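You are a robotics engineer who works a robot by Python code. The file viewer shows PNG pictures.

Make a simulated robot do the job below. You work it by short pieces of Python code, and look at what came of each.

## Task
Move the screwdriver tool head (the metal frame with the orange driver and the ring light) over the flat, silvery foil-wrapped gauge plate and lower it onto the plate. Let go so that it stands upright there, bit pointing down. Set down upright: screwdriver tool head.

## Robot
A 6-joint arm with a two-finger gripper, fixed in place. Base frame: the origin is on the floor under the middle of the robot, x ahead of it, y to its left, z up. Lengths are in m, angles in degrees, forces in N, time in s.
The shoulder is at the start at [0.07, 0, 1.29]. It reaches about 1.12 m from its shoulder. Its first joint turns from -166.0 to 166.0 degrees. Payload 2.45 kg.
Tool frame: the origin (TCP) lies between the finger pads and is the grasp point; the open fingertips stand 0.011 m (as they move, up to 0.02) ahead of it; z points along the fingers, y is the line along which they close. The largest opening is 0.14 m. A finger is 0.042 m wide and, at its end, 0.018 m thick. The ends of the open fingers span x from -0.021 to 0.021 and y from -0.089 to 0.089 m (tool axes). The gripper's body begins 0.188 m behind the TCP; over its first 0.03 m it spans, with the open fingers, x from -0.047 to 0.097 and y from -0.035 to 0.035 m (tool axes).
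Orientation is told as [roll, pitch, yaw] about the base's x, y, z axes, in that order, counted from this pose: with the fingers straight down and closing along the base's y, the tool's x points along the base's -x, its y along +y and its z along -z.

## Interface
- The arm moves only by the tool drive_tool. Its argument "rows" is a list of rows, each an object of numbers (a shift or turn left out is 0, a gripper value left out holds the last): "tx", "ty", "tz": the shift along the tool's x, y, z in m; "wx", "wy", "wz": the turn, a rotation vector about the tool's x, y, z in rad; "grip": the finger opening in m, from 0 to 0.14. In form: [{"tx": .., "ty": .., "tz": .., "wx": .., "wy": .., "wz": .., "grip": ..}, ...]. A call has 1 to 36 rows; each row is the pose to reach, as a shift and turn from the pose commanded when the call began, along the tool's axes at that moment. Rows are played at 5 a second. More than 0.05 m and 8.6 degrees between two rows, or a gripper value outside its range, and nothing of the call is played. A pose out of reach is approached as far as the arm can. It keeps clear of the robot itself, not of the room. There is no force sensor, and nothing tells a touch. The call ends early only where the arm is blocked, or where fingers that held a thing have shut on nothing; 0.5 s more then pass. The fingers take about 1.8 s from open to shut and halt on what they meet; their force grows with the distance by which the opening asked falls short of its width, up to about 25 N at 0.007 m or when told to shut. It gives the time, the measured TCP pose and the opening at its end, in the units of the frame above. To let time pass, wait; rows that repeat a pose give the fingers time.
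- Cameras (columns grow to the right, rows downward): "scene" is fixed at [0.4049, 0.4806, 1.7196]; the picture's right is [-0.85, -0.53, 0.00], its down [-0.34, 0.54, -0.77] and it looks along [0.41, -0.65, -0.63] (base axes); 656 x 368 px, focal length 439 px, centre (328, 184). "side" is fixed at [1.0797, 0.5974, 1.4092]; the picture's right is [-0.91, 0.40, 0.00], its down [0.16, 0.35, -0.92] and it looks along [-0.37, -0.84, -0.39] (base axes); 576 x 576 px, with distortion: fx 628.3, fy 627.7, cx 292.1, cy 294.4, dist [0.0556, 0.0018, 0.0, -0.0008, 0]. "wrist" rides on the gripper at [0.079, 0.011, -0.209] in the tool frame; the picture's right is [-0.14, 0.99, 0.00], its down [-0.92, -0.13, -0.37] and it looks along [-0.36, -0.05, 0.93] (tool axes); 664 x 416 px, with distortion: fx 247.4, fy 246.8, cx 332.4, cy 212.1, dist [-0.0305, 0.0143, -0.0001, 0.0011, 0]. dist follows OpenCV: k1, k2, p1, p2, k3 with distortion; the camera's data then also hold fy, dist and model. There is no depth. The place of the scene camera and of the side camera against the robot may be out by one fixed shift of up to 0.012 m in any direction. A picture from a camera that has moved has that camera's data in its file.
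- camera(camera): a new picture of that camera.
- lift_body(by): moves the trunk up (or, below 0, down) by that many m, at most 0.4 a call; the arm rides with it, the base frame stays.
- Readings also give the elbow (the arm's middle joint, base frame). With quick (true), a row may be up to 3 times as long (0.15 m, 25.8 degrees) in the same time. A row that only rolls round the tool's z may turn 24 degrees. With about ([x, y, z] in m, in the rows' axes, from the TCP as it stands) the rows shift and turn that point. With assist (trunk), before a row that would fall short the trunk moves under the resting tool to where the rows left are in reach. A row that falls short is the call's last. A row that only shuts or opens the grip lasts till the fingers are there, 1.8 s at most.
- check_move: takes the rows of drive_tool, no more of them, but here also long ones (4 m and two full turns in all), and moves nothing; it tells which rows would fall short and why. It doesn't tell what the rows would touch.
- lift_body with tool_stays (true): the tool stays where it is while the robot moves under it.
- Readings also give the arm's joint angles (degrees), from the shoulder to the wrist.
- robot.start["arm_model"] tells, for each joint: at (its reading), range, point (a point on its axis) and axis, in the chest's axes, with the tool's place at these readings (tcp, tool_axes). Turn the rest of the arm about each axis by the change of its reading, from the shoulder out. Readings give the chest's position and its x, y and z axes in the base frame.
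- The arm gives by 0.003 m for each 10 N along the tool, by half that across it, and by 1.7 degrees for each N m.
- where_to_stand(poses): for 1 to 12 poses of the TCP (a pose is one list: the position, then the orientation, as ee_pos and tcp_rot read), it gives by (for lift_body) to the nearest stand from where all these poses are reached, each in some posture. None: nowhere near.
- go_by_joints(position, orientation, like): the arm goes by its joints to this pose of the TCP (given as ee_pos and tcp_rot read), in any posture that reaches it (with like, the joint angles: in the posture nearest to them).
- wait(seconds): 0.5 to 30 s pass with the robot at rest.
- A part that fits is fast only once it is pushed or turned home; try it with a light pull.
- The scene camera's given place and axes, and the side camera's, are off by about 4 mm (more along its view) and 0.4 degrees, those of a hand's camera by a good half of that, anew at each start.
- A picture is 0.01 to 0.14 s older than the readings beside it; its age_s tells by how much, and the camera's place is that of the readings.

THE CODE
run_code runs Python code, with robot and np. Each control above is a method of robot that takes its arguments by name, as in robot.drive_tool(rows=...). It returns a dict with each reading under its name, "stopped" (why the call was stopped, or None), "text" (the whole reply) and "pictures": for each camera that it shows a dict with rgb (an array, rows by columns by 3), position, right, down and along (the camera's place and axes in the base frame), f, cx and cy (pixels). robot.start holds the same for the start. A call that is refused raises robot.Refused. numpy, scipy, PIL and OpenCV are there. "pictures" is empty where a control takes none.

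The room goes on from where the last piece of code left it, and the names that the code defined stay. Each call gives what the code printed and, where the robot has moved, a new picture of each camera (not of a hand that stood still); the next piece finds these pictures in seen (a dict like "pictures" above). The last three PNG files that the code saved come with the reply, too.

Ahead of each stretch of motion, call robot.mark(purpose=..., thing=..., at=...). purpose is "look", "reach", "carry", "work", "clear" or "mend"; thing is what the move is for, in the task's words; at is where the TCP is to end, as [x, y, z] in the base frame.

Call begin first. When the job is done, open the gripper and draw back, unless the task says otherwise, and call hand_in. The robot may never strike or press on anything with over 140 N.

Request:
begin()

```text
The code runs in /workdir/runs/start0.
time_s: 0.0
ee_pos: [0.3804, -0.4476, 1.2844]
tcp_rot: [0.0, 0.0, 0.0]
opening: 0.1401
joint angles: [55.2, 17.9, 0.0, 88.5, 0.0, 73.6, -55.2]
elbow: [0.1657, -0.1322, 1.674]
trunk travel left (down, up): [-0.1, 0.13]
chest position: [0.0406, 0.0008, 1.2907]
chest axes: [[1.0, -0.0002, 0.0], [0.0002, 1.0, 0.0], [0.0, 0.0, 1.0]]
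at 0 s; pictures: scene, wrist, side
```

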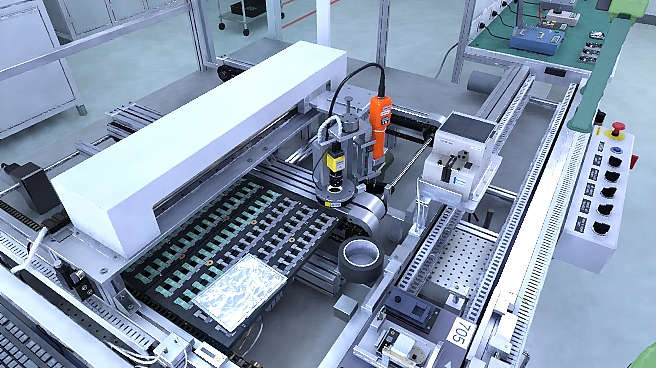

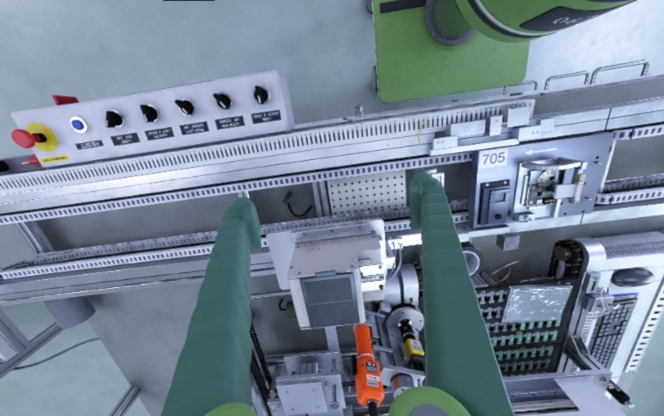

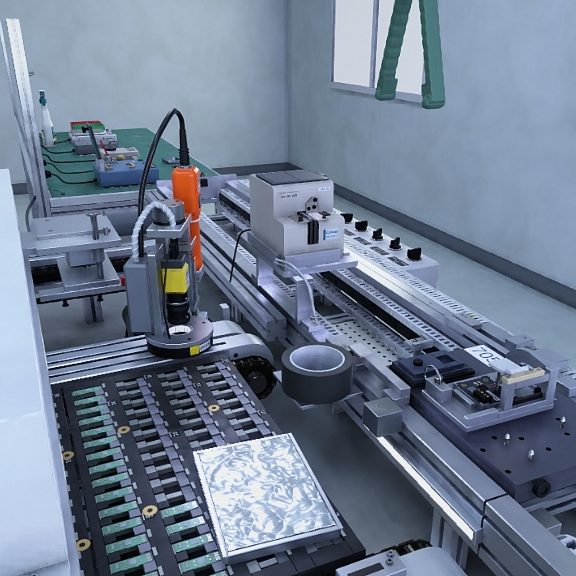

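```python
from PIL import Image
import cv2
P=robot.start['pictures']
for k,v in P.items():
    print(k,{a:(b if a!='rgb' else b.shape) for a,b in v.items()})
print(robot.start['arm_model'])
print(robot.start.keys())
def crop(pic,box,s,name):
    im=Image.fromarray(pic['rgb']).crop(box)
    im=im.resize((im.width*s,im.height*s),Image.BICUBIC); im.save(name)
crop(P['scene'],(290,50,420,240),6,'a.png')
crop(P['side'],(100,95,260,380),4,'b.png')
crop(P['wrist'],(320,260,480,416),6,'c.png')
```

```text
scene {'position': array([0.4049, 0.4806, 1.7196]), 'right': array([-0.8457, -0.5336,  0.    ]), 'down': array([-0.3382,  0.536 , -0.7735]), 'along': array([ 0.4128, -0.6542, -0.6338]), 'f': 438.9, 'cx': 328.0, 'cy': 184.0, 'age_s': 0.112, 'rgb': (368, 656, 3)}
wrist {'position': array([ 0.3032, -0.4378,  1.4932]), 'right': array([ 0.1372,  0.9906, -0.0017]), 'down': array([ 0.9206, -0.1268,  0.3692]), 'along': array([ 0.3654, -0.0522, -0.9294]), 'f': 247.4, 'cx': 332.4, 'cy': 212.1, 'fy': 246.8, 'dist': array([-0.0305,  0.0143, -0.0001,  0.0011,  0.    ]), 'model': 'radial', 'age_s': 0.11, 'rgb': (416, 664, 3)}
side {'position': array([1.0797, 0.5974, 1.4092]), 'right': array([-0.9145,  0.4045,  0.    ]), 'down': array([ 0.157 ,  0.355 , -0.9216]), 'along': array([-0.3728, -0.8428, -0.3881]), 'f': 628.3, 'cx': 292.1, 'cy': 294.4, 'fy': 627.7, 'dist': array([ 0.0556,  0.0018,  0.    , -0.0008,  0.    ]), 'model': 'radial', 'age_s': 0.093, 'rgb': (576, 576, 3)}
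{'at': [55.22, 17.9, 0.0, 88.47, 0.0, 73.63, -55.21], 'range': [[-164.0, 164.0], [-84.0, 118.0], [0.0, 0.0], [2.0, 147.0], [-164.0, 164.0], [-115.0, 115.0], [-172.0, 172.0]], 'point': [[0.03, 0.0, -0.175], [0.03, 0.0, 0.0], [0.0519, -0.0315, 0.1188], [0.1247, -0.1363, 0.3836], [0.1984, -0.2424, 0.3873], [0.3413, -0.4482, 0.3138], [0.3413, -0.4482, 0.2438]], 'axis': [[0.0, 0.0, -1.0], [0.8213, 0.5704, 0.0], [0.0, 0.0, 0.0], [0.8213, 0.5704, 0.0], [0.5473, -0.788, -0.2818], [0.8213, 0.5704, -0.0001], [0.0, -0.0001, -1.0]], 'slides': [False, False, False, False, False, False, False], 'tcp': [0.3413, -0.4482, -0.0062], 'tool_axes': [[-1.0, 0.0002, 0.0], [0.0002, 1.0, -0.0001], [0.0, -0.0001, -1.0]]}
dict_keys(['stopped', 'text', 'time_s', 'ee_pos', 'tcp_rot', 'opening', 'joint angles', 'elbow', 'trunk travel left (down, up)', 'chest position', 'chest axes', 'pictures', 'arm_model'])
at 0 s; pictures: a.png, b.png, c.png
```

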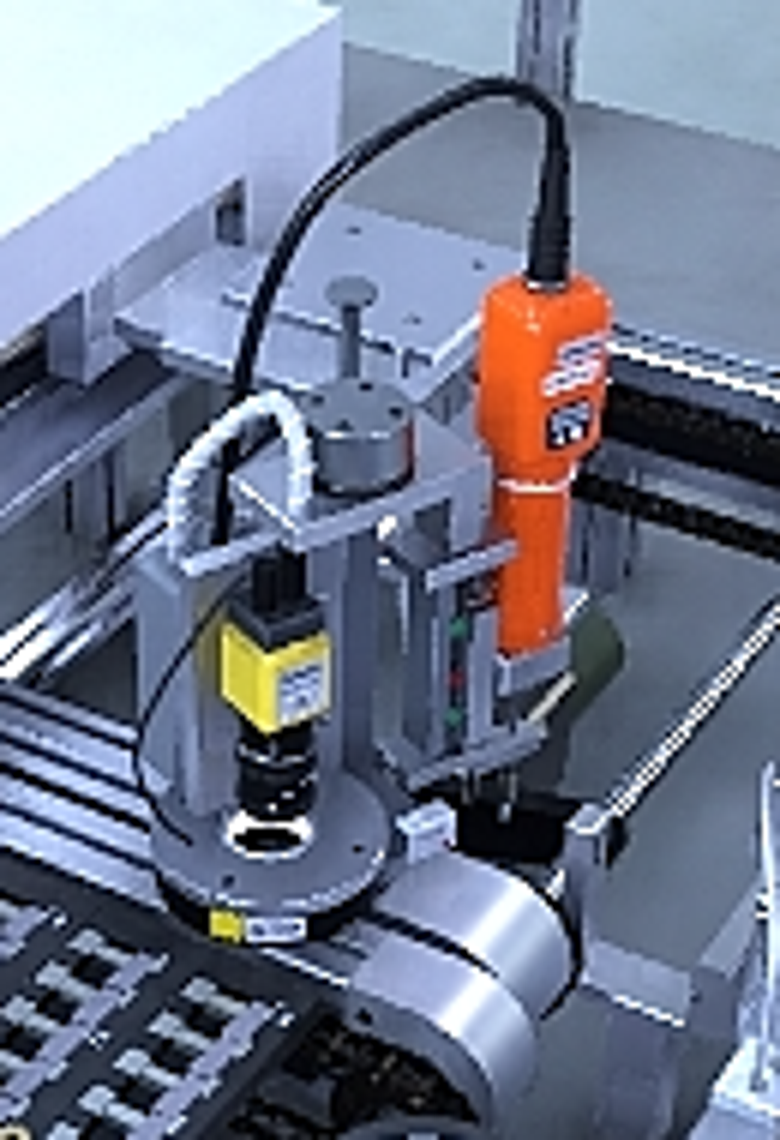

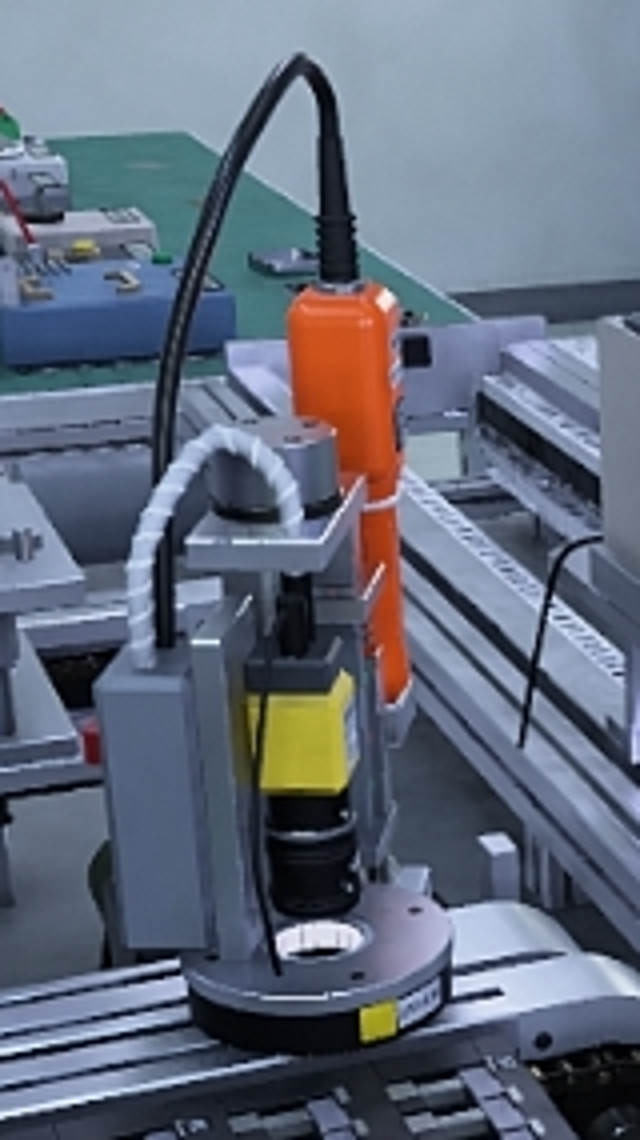

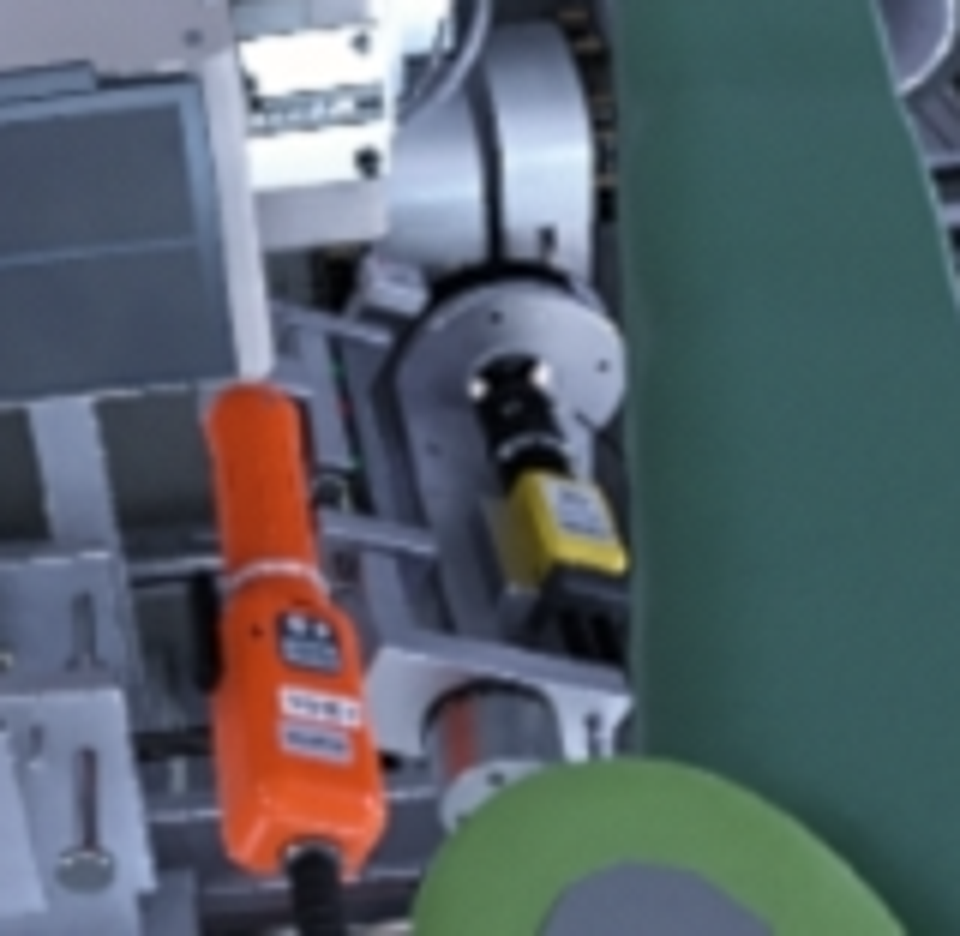

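```python
def K(p): return np.array([[p['f'],0,p['cx']],[0,p.get('fy',p['f']),p['cy']],[0,0,1.]])
def Rm(p): return np.array([p['right'],p['down'],p['along']])
def ray(p,uv):
    d=p.get('dist',np.zeros(5))
    n=cv2.undistortPoints(np.array([[uv]],float),K(p),np.array(d,float))[0,0]
    v=Rm(p).T@np.array([n[0],n[1],1]); return np.array(p['position']),v/np.linalg.norm(v)
def proj(p,X):
    X=np.atleast_2d(np.array(X,float)); c=(X-p['position'])@Rm(p).T
    uv,_=cv2.projectPoints(c,np.zeros(3),np.zeros(3),K(p),np.array(p.get('dist',np.zeros(5)),float)); return uv[:,0]
def tri(obs):
    A=np.zeros((3,3));b=np.zeros(3)
    for p,uv in obs:
        o,v=ray(p,uv);M=np.eye(3)-np.outer(v,v);A+=M;b+=M@o
    X=np.linalg.solve(A,b)
    return X.round(4),[(proj(p,X)[0]-uv).round(1) for p,uv in obs]
def onz(p,uv,z):
    o,v=ray(p,uv);return o+v*(z-o[2])/v[2]
S,D,W=P['scene'],P['side'],P['wrist']
print('orange top',tri([(S,(381.3,97.5)),(D,(185,166.8)),(W,(372.5,402.5))]))
print('orange top',tri([(S,(381.3,97.5)),(D,(185,166.8))]))
print('cyl top',tri([(S,(350,117.5)),(D,(168.8,203.3))]))
print('ring',tri([(S,(334.7,189.2)),(D,(180,330)),(W,(405,323))]))
print('ring',tri([(S,(334.7,189.2)),(D,(180,330))]))
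print('cable top',tri([(S,(373,64)),(D,(175,110))]))
crop(S,(180,240,300,345),8,'a.png')
crop(D,(180,420,360,576),6,'b.png')
crop(W,(490,270,590,340),10,'c.png')
```

```text
orange top (array([ 0.8194, -0.4306,  1.194 ]), [array([ 0.8, -2.1]), array([-0.1,  2.7]), array([ 1.1, -0.4])])
orange top (array([ 0.8189, -0.4226,  1.1965]), [array([-0.4, -1.6]), array([1.4, 2.1])])
cyl top (array([ 0.8667, -0.3526,  1.1578]), [array([-0.2, -1.1]), array([1.1, 1.5])])
ring (array([ 0.8772, -0.3067,  0.9587]), [array([ 0.9, -2.7]), array([-0.2,  3.2]), array([ 1.1, -0.8])])
ring (array([ 0.8755, -0.2977,  0.9634]), [array([-0.3, -2. ]), array([2.1, 2.7])])
cable top (array([ 0.8352, -0.3964,  1.29  ]), [array([-0.4, -1.5]), array([1.3, 2. ])])
at 0 s; pictures: a.png, b.png, c.png
```

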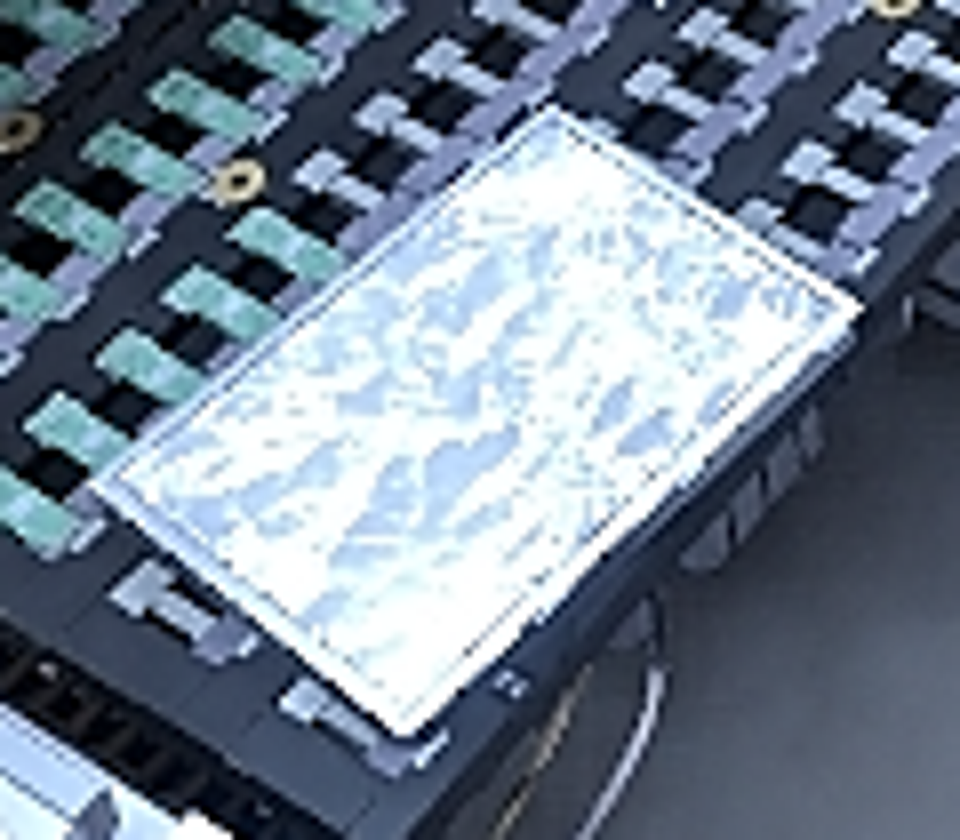

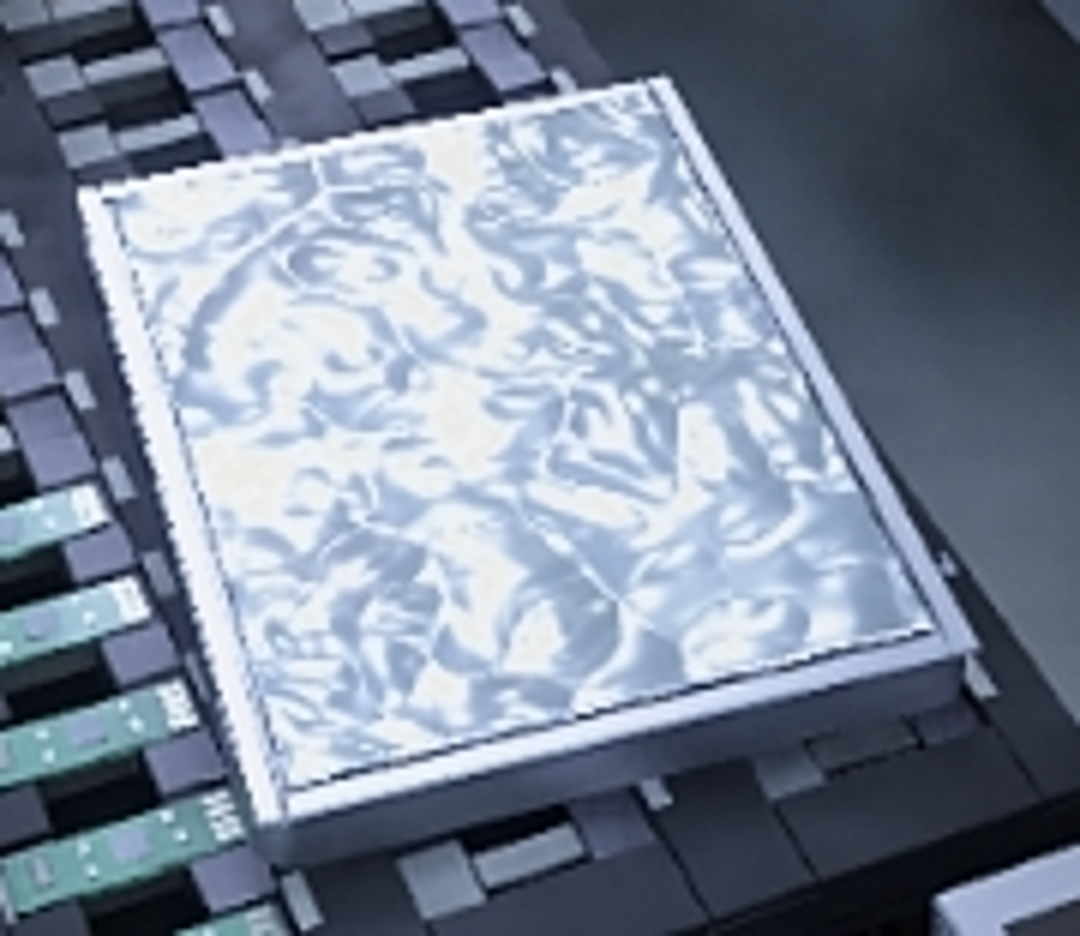

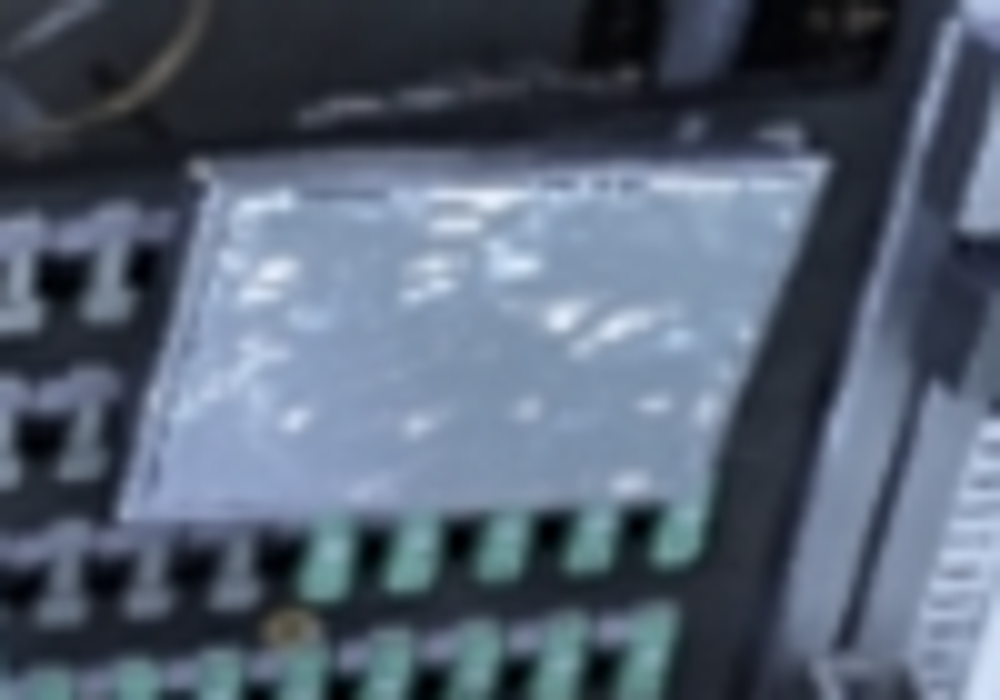

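```python
def cp(box0,s,xy): return (box0[0]+xy[0]/s-0.5,box0[1]+xy[1]/s-0.5)
sc=[cp((180,240),8,q) for q in [(552,103),(862,305),(405,733),(88,487)]]
sd=[cp((180,420),6,q) for q in [(78,190),(668,76),(978,648),(258,825)]]
wr=[cp((490,270),10,q) for q in [(120,520),(205,180),(830,162),(700,500)]]
for a,b,c in zip(sc,sd,wr):
    print(tri([(S,a),(D,b)]),tri([(S,a),(D,b),(W,c)]))
crop(S,(550,0,656,145),7,'a.png')
crop(D,(360,0,460,120),8,'b.png')
tcp=np.array(robot.start['ee_pos'])
for sy in(-1,1):
    pts=[tcp+[sx*.021,sy*y,-.011] for sx in(-1,1) for y in (.07,.089)]
    print(sy,proj(S,pts).round(1).tolist(),proj(D,pts).round(1).tolist(),proj(W,pts).round(1).tolist())
crop(W,(0,0,664,416),2,'c.png')
```

```text
(array([ 0.9361, -0.0109,  0.9452]), [array([-0., -2.]), array([2.5, 3.1])]) (array([ 0.9375, -0.0172,  0.9391]), [array([ 1.5, -2.2]), array([0.2, 4.7]), array([1.1, 0.2])])
(array([8.145e-01, 7.000e-04, 9.450e-01]), [array([ 0. , -1.9]), array([2.2, 2.6])]) (array([ 0.8149, -0.0064,  0.9376]), [array([ 2. , -2.1]), array([-0.5,  4.5]), array([1.5, 0.3])])
(array([0.8314, 0.1679, 0.9441]), [array([ 0.3, -2.2]), array([2.8, 3.3])]) (array([0.8318, 0.1641, 0.9386]), [array([ 1.9, -2.2]), array([0.4, 5. ]), array([1.4, 0.2])])
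(array([0.9529, 0.1567, 0.944 ]), [array([ 0.3, -2.6]), array([3.5, 4.6])]) (array([0.9541, 0.1527, 0.9387]), [array([ 1.8, -2.7]), array([1.2, 6.3]), array([1.1, 0.2])])
-1 [[601.3, 100.5], [602.5, 96.8], [579.6, 95.4], [581.0, 91.8]] [[396.2, 102.1], [391.1, 101.2], [378.0, 103.2], [373.0, 102.2]] [[256.0, 191.4], [236.4, 194.1], [266.6, 231.6], [248.1, 233.9]]
1 [[591.9, 131.1], [590.5, 135.8], [568.0, 124.8], [566.3, 129.3]] [[438.4, 109.6], [444.8, 110.7], [418.8, 110.9], [425.0, 112.0]] [[407.8, 171.0], [429.1, 168.2], [409.0, 213.8], [428.9, 211.3]]
at 0 s; pictures: a.png, b.png, c.png
```

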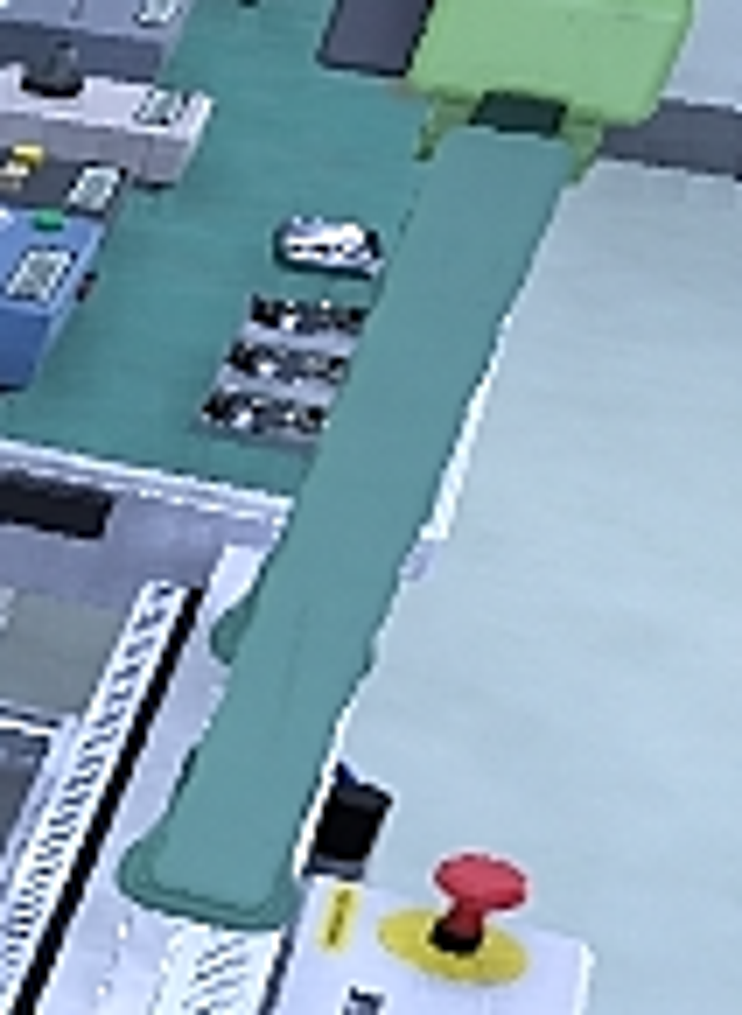

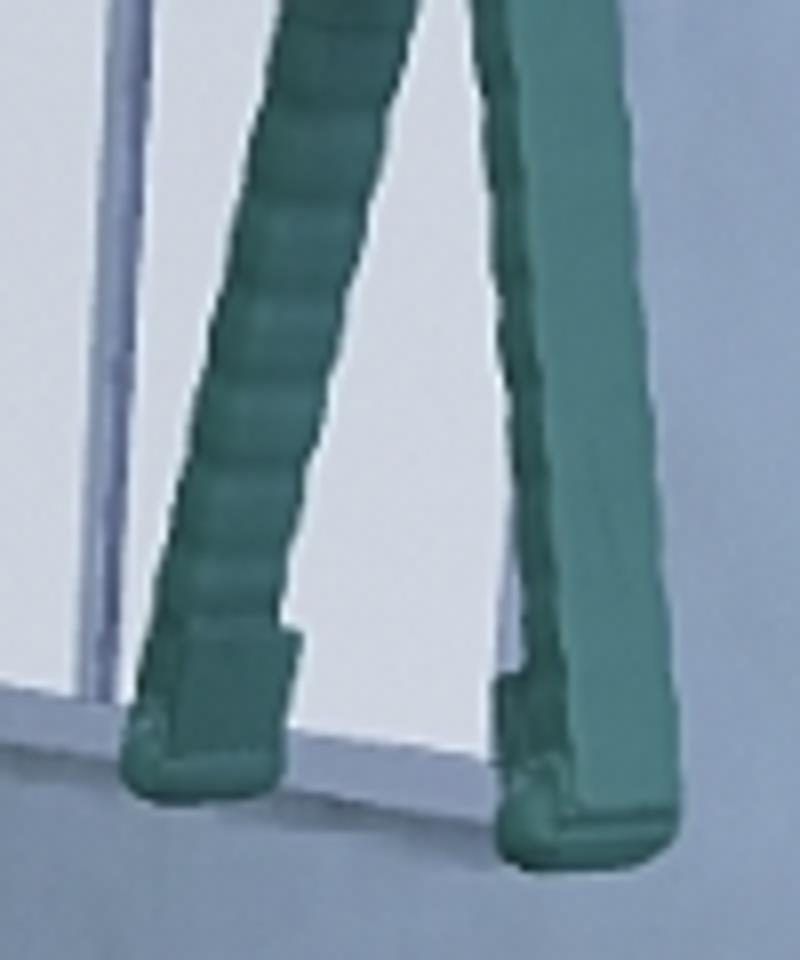

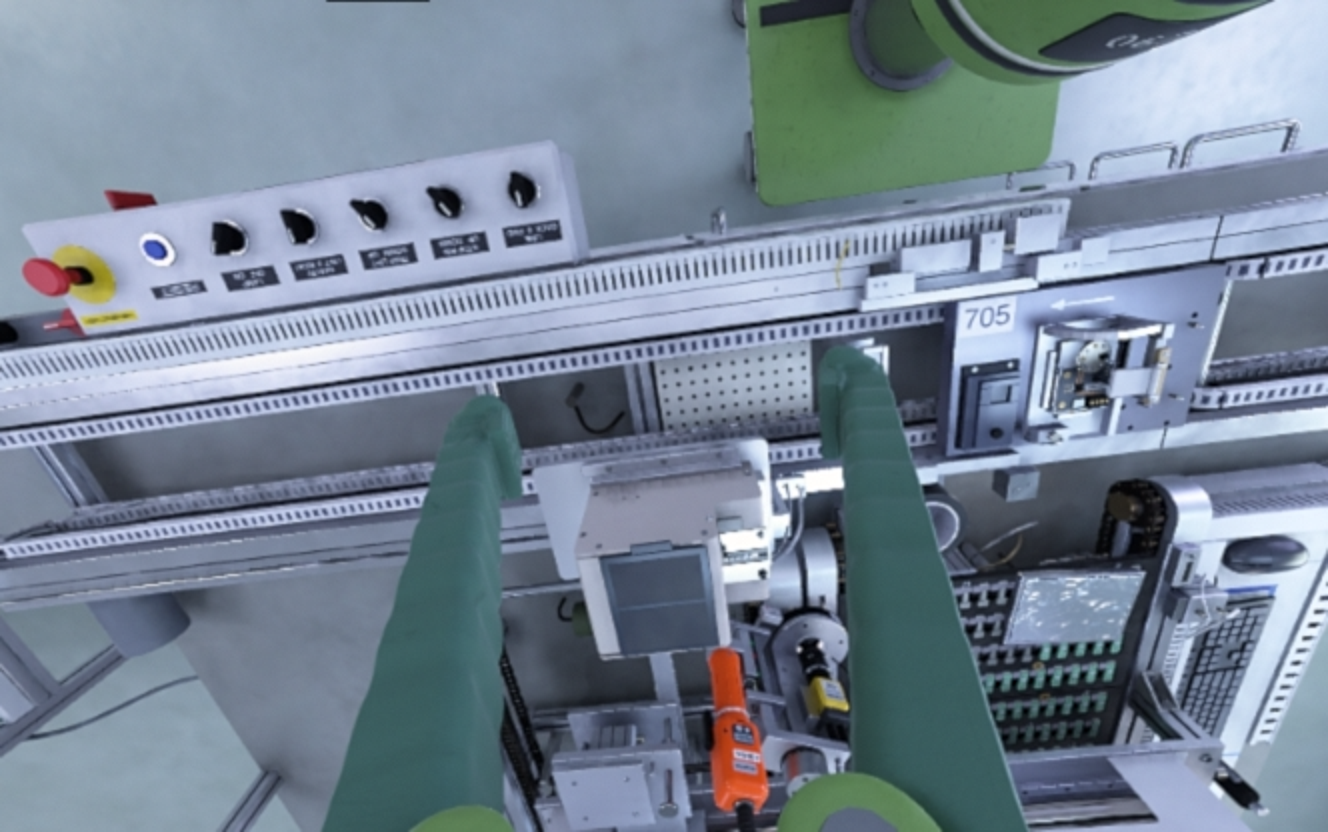

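```python
def avg(cam,n=6):
    ps=[robot.camera(camera=cam)['pictures'][cam] for _ in range(n)]
    p=dict(ps[0]); p['rgb']=np.mean([q['rgb'] for q in ps],0).round().astype(np.uint8); return p
S,D,W=avg('scene'),avg('side'),avg('wrist')
S0,D0,W0=S,D,W
def crop(pic,box,s,name,g=1.0):
    a=((pic['rgb']/255.)**g*255).astype(np.uint8)
    im=Image.fromarray(a).crop(box)
    im=im.resize((im.width*s,im.height*s),Image.LANCZOS); im.save(name); return im
crop(S,(300,105,410,225),9,'a.png',.75)
crop(D,(110,190,240,370),6,'b.png',.75)
crop(W,(340,280,440,416),8,'c.png',.75)
```

```text
at 0 s; pictures: a.png, b.png, c.png
```

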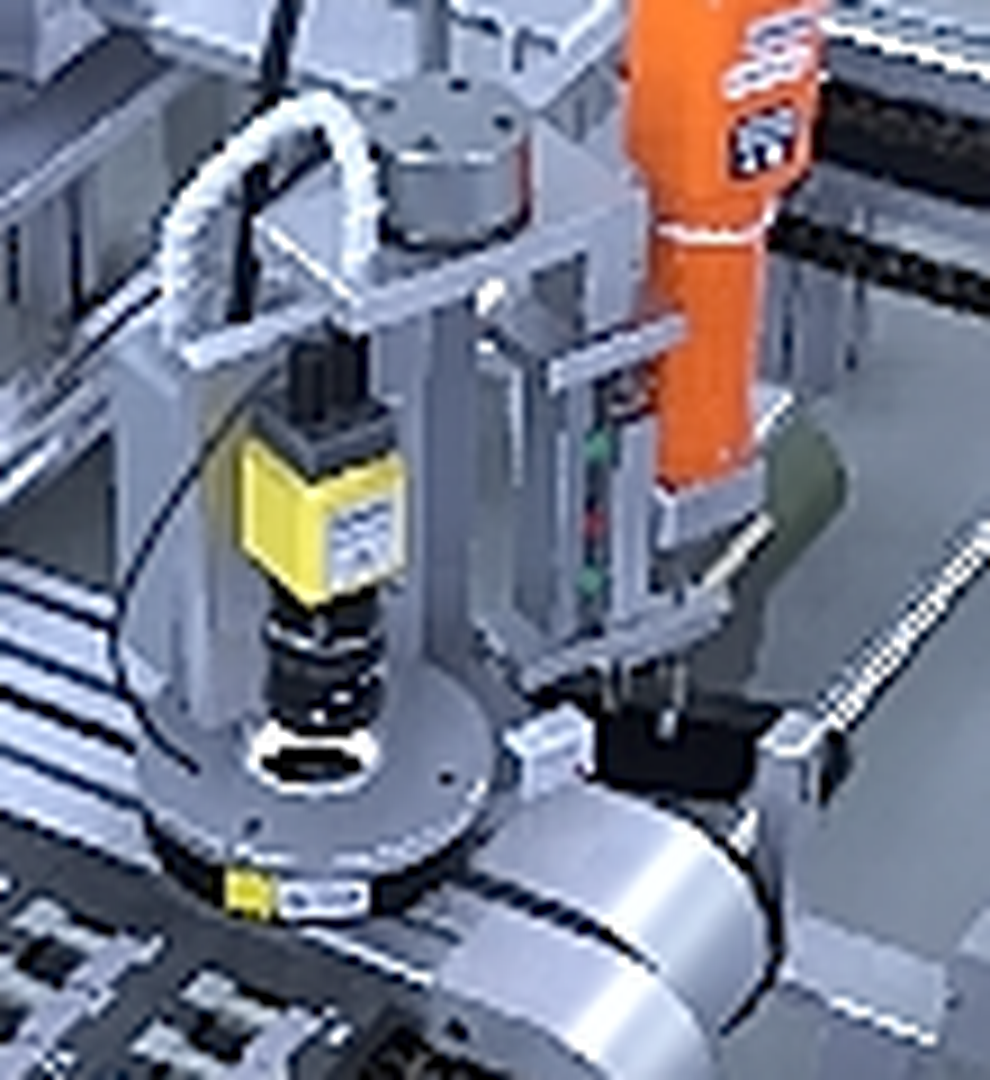

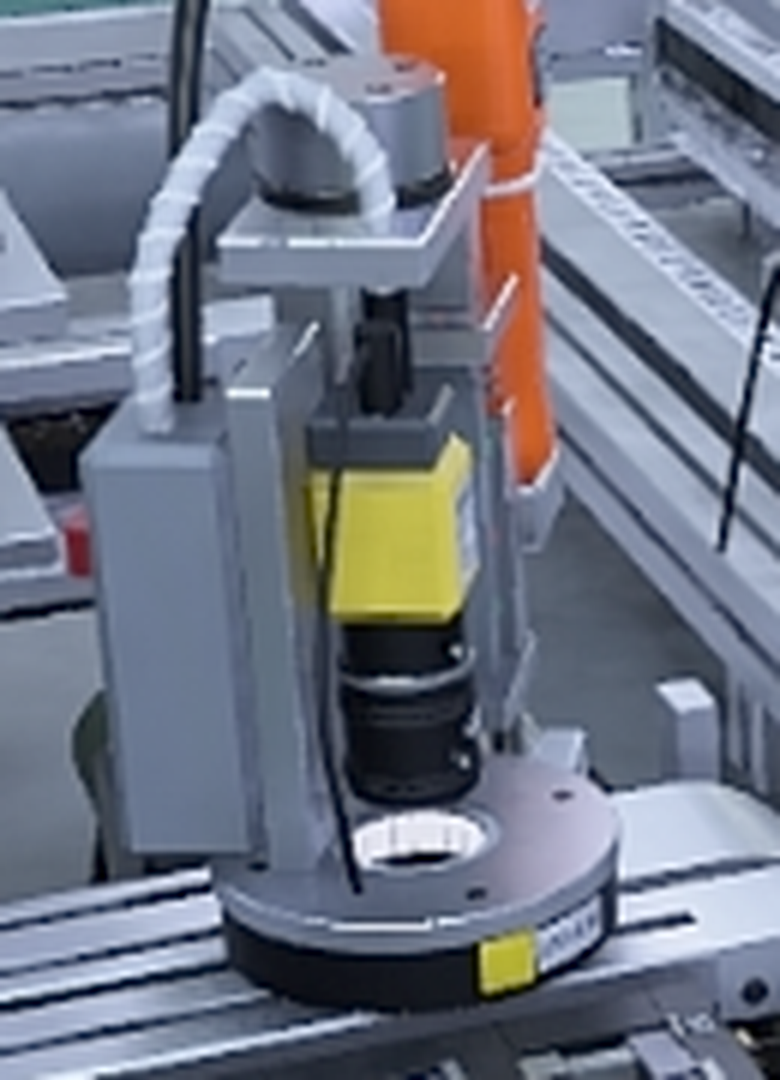

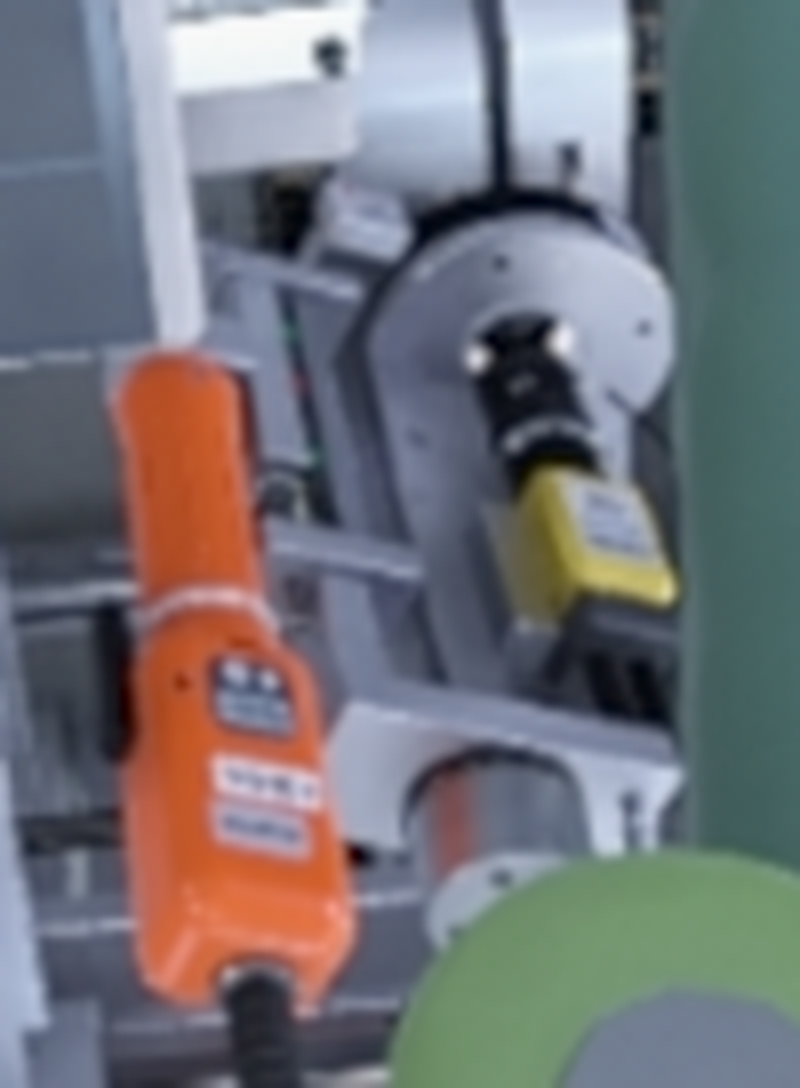

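```python
from scipy.optimize import least_squares
from scipy.spatial.transform import Rotation as Rot
s_=lambda x,y:cp((300,105),9,(x,y)); d_=lambda x,y:cp((110,190),6,(x,y)); w_=lambda x,y:cp((340,280),8,(x,y))
OBS={
'holeA':{'S':s_(447,777),'D':d_(563,795),'W0':w_(501,262)},
'holeB':{'S':s_(252,825),'D':d_(476,893),'W0':w_(645,327)},
'tp_fl':{'S':s_(360,300),'D':d_(425,243),'W0':w_(682,770)},
'tp_bl':{'S':s_(258,222),'D':d_(220,243)},
'tp_fr':{'S':s_(640,185),'D':d_(485,147),'W0':w_(350,703)},
'ybox':{'S':s_(312,605),'D':d_(455,620)},
'stick':{'S':s_(250,893),'D':d_(507,963)},
'railhole':{'S':s_(457,1030),'D':d_(755,992)},
'otop':{'S':(380.8,97),'D':(184.5,166.3),'W0':w_(255,985)},
'cyl':{'S':s_(448,118),'D':d_(348,78)},
'cylhA':{'S':s_(505,123),'D':d_(402,63),'W0':w_(503,878)},
'cylhB':{'S':s_(420,145),'D':d_(378,88)},
'ringc':{'S':s_(314,757),'D':d_(420,840),'W0':w_(520,350)},
'bp_top':{'S':s_(195,355),'D':d_(268,394)},
'whitetop':{'S':s_(310,108),'D':d_(275,88)},
'whiteend':{'S':s_(180,335),'D':d_(157,428)},
'whitestart':{'S':s_(357,272),'D':d_(377,230)},
}
for i in range(4): OBS['pl%d'%i]={'S':sc[i],'D':sd[i],'W0':wr[i]}
CAM0={'S':S0,'D':D0,'W0':W0}
KNOWN=[('D',tcp+[0,.079,-.004],cp((360,0),8,(588,835)),1.5),('D',tcp+[0,-.079,-.004],cp((360,0),8,(203,772)),1.5),('S',tcp+[0,.079,-.004],cp((550,0),7,(208,885)),1.5)]
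def adj(p,x):
    q=dict(p); R=Rot.from_rotvec(x[3:]).as_matrix()@Rm(p)
    q['position']=p['position']+Rm(p).T@x[:3]; q['right'],q['down'],q['along']=R; return q
def BA():
    names=list(OBS); X0=np.array([tri([(CAM0[c],uv) for c,uv in OBS[n].items()])[0] for n in names])
    def cams(x): return {c:adj(p,x[{'S':0,'D':6,'W':12}[c[0]]:][:6]) for c,p in CAM0.items()}
    def res(x):
        C=cams(x);X=x[18:].reshape(-1,3);r=[]
        for n,Xi in zip(names,X):
            for c,uv in OBS[n].items(): r+=list((proj(C[c],Xi)[0]-uv)/.7)
        for c,Xi,uv,sg in KNOWN: r+=list((proj(C[c],Xi)[0]-uv)/sg)
        r+=list(x[:18]/np.array(([.007]*3+[.006]*3)*2+[.002]*3+[.003]*3)); return np.array(r)
    o=least_squares(res,np.r_[np.zeros(18),X0.ravel()],loss='soft_l1',f_scale=2,x_scale=.01)
    C=cams(o.x);X=dict(zip(names,o.x[18:].reshape(-1,3)))
    print(o.x[:18].reshape(3,6).round(4),o.cost)
    for n in names: print(n,X[n].round(4),{c:(proj(C[c],X[n])[0]-uv).round(1).tolist() for c,uv in OBS[n].items()})
    for c,Xi,uv,sg in KNOWN: print(c,(proj(C[c],Xi)[0]-uv).round(1))
    return C,X,o.x[:18].reshape(3,6)
C,X,DX=BA()
```

```text
[[ 0.0031  0.0007  0.0027 -0.004  -0.0003 -0.0028]
 [ 0.0003  0.0063 -0.0013 -0.0003  0.001   0.0006]
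 [ 0.0005 -0.0003 -0.0001 -0.0007 -0.0015 -0.0009]] 9.778834312259576
holeA [ 0.8364 -0.3158  0.9602] {'S': [-0.1, 0.1], 'D': [0.0, -0.1], 'W0': [-0.0, -0.0]}
holeB [ 0.874  -0.2664  0.9605] {'S': [-0.1, -0.0], 'D': [0.1, 0.0], 'W0': [-0.1, 0.1]}
tp_fl [ 0.865  -0.3088  1.1231] {'S': [-0.0, 0.0], 'D': [0.1, 0.1], 'W0': [-0.1, 0.2]}
tp_bl [ 0.912  -0.3307  1.1223] {'S': [-0.1, -0.4], 'D': [0.1, 0.2]}
tp_fr [ 0.8256 -0.3983  1.122 ] {'S': [0.0, 1.4], 'D': [-0.3, -0.6], 'W0': [-0.1, 0.0]}
ybox [ 0.8687 -0.2912  1.0272] {'S': [0.0, 0.2], 'D': [-0.1, -0.1]}
stick [ 0.8692 -0.2579  0.943 ] {'S': [-0.0, -0.2], 'D': [0.1, 0.1]}
railhole [ 0.8008 -0.2628  0.9173] {'S': [0.0, 0.0], 'D': [-0.0, -0.0]}
otop [ 0.8205 -0.4338  1.1929] {'S': [-0.1, -0.6], 'D': [-0.0, 0.1], 'W0': [0.1, -0.3]}
cyl [ 0.8693 -0.3625  1.1532] {'S': [-0.1, -0.3], 'D': [0.1, 0.2]}
cylhA [ 0.8536 -0.3662  1.1545] {'S': [-0.2, -0.3], 'D': [0.3, 0.3], 'W0': [-0.2, 0.3]}
cylhB [ 0.8664 -0.3421  1.1552] {'S': [-0.0, -0.1], 'D': [0.0, 0.1]}
ringc [ 0.8784 -0.3087  0.9576] {'S': [-0.0, -0.8], 'D': [-0.1, 0.1], 'W0': [0.3, -0.7]}
bp_top [ 0.9105 -0.296   1.0937] {'S': [0.1, 0.8], 'D': [-0.2, -0.4]}
whitetop [ 0.8949 -0.3316  1.1612] {'S': [0.1, 0.6], 'D': [-0.2, -0.3]}
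whiteend [ 0.9337 -0.3232  1.0788] {'S': [0.0, 0.2], 'D': [-0.1, -0.1]}
whitestart [ 0.8739 -0.3217  1.1237] {'S': [-0.1, -0.5], 'D': [0.2, 0.2]}
pl0 [ 0.9382 -0.0178  0.9376] {'S': [0.0, -0.2], 'D': [0.1, 0.1], 'W0': [0.0, 0.0]}
pl1 [ 0.815  -0.0067  0.9364] {'S': [0.6, 0.1], 'D': [-0.3, 0.1], 'W0': [0.5, 0.1]}
pl2 [0.8325 0.164  0.9371] {'S': [-0.0, 0.4], 'D': [-0.1, -0.1], 'W0': [0.0, 0.0]}
pl3 [0.9553 0.1521 0.9375] {'S': [-0.2, -0.5], 'D': [0.2, 0.1], 'W0': [-0.2, 0.1]}
D [-0.5 -0.3]
D [ 0.6 -0.2]
S [-0.1  1.5]
at 0 s; pictures: none, as the robot has not moved
```

```python
S,D,W=C['S'],C['D'],C['W0']
ang=np.radians(-24.3)
O=np.array([0.8784,-0.3087,0]); Bv=np.array([np.cos(ang),np.sin(ang),0]); Uv=np.array([np.sin(ang),-np.cos(ang),0]); Z=np.array([0,0,1.])
H=lambda p:np.array([(p-O)@Bv,(p-O)@Uv,p[2]]).round(4)
Hi=lambda b,u,z:O+b*Bv+u*Uv+z*Z
for n in X: print(n,H(X[n]))
# cable
cs=[cp((290,50),6,q) for q in [(548,280),(553,200),(556,140),(540,100),(500,85),(450,98),(400,125),(350,163),(310,205),(278,260),(255,320),(240,390),(228,460),(220,540)]]
cd=[cp((100,95),4,q) for q in [(340,280),(335,200),(328,120),(318,80),(300,63),(275,90),(250,130),(220,190),(195,260),(175,340),(165,420),(162,500),(164,570),(166,645)]]
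cdi=np.concatenate([np.linspace(cd[i],cd[i+1],30) for i in range(len(cd)-1)])
cable=[]
for i,a in enumerate(cs):
    best=None
    for b in cdi[max(0,(i-2)*30):(i+2)*30]:
        Xx,e=tri([(S,a),(D,b)]); e=np.abs(e).sum()
        if best is None or e<best[0]: best=(e,Xx,b)
    cable.append(best[1]); print(i,best[0].round(1),best[1],H(best[1]))
# bit tip
o,v=ray(S,s_(668,738))
for z in (.92,.93,.94,.95,.96,.97): print('bit',H(onz(S,s_(668,738),z)))
print('sensor',H(tri([(S,s_(510,738)),(D,d_(540,735))])[0]),tri([(S,s_(555,750)),(W,w_(365,222))]))
def overlay(pic,box,s,name,lines,g=.8):
    im=np.array(crop(pic,box,s,name,g))
    for L,col in lines:
        uv=(proj(pic,L)+.5-np.array(box[:2]))*s
        cv2.polylines(im,[np.clip(uv,-1e4,1e4).round().astype(np.int32)],False,col,1,cv2.LINE_AA)
    Image.fromarray(im).save(name)
def circ(c,r): t=np.linspace(0,2*np.pi,50); return c+np.c_[r*np.cos(t),r*np.sin(t),0*t]
lines=[(circ(Hi(0,0,.960),.055),(255,0,0)),(circ(Hi(0,0,.932),.053),(255,255,0)),(circ(Hi(.014,.052,1.155),.026),(255,0,0)),(circ(Hi(.014,.052,1.1225),.026),(0,255,0)),(np.array([Hi(0,.138,.93),Hi(0,.138,1.2)]),(0,255,255))]
overlay(S,(300,105,410,225),9,'a.png',lines);overlay(D,(110,190,240,370),6,'b.png',lines);overlay(W,(340,280,440,416),8,'c.png',lines)
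```

```text
holeA [-0.0354  0.0238  0.9602]
holeB [-0.0215 -0.0368  0.9605]
tp_fl [-0.0122  0.0056  1.1231]
tp_bl [0.0396 0.0062 1.1223]
tp_fr [-0.0113  0.1034  1.122 ]
ybox [-0.016  -0.0119  1.0272]
stick [-0.0293 -0.0425  0.943 ]
railhole [-0.0897 -0.0099  0.9173]
otop [-0.0013  0.1379  1.1929]
cyl [0.0138 0.0527 1.1532]
cylhA [1.1000e-03 6.2600e-02 1.1545e+00]
cylhB [0.0028 0.0354 1.1552]
ringc [-0.      0.      0.9576]
bp_top [ 0.0241 -0.0248  1.0937]
whitetop [0.0245 0.014  1.1612]
whiteend [ 0.0564 -0.0096  1.0788]
whitestart [0.0013 0.0137 1.1237]
pl0 [-0.0652 -0.2897  0.9376]
pl1 [-0.182  -0.2491  0.9364]
pl2 [-0.2364 -0.4119  0.9371]
pl3 [-0.1196 -0.4516  0.9375]
0 1.4 [ 0.8201 -0.4325  1.1954] [-0.0022  0.1368  1.1954]
1 0.3 [ 0.8204 -0.4326  1.2302] [-0.0019  0.1368  1.2302]
2 0.1 [ 0.821  -0.4321  1.2566] [-0.0015  0.1361  1.2566]
3 0.0 [ 0.8256 -0.4239  1.2758] [-7.0000e-04  1.2670e-01  1.2758e+00]
4 0.0 [ 0.836  -0.4082  1.2856] [0.0023 0.1081 1.2856]
5 0.0 [ 0.8431 -0.3799  1.2891] [-0.0029  0.0794  1.2891]
6 0.0 [ 0.8582 -0.3682  1.279 ] [0.0061 0.0625 1.279 ]
7 0.0 [ 0.8725 -0.3551  1.2649] [0.0137 0.0447 1.2649]
8 0.1 [ 0.8856 -0.3473  1.247 ] [0.0224 0.0322 1.247 ]
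9 0.2 [ 0.8984 -0.3445  1.2206] [0.033  0.0244 1.2206]
10 0.0 [ 0.9081 -0.3428  1.1918] [0.0411 0.0189 1.1918]
11 0.1 [ 0.915  -0.3424  1.1569] [0.0472 0.0157 1.1569]
12 0.2 [ 0.9191 -0.3392  1.1234] [0.0496 0.011  1.1234]
13 0.3 [ 0.9223 -0.3374  1.0826] [0.0518 0.0081 1.0826]
bit [-0.0202  0.1227  0.92  ]
bit [-0.0295  0.1146  0.93  ]
bit [-0.0387  0.1065  0.94  ]
bit [-0.0479  0.0985  0.95  ]
bit [-0.0572  0.0904  0.96  ]
bit [-0.0664  0.0823  0.97  ]
sensor [-0.0273  0.0525  0.9618] (array([ 0.8233, -0.3595,  0.9469]), [array([-0.2, -0.3]), array([ 0. , -0.3])])
at 0 s; pictures: a.png, b.png, c.png
```

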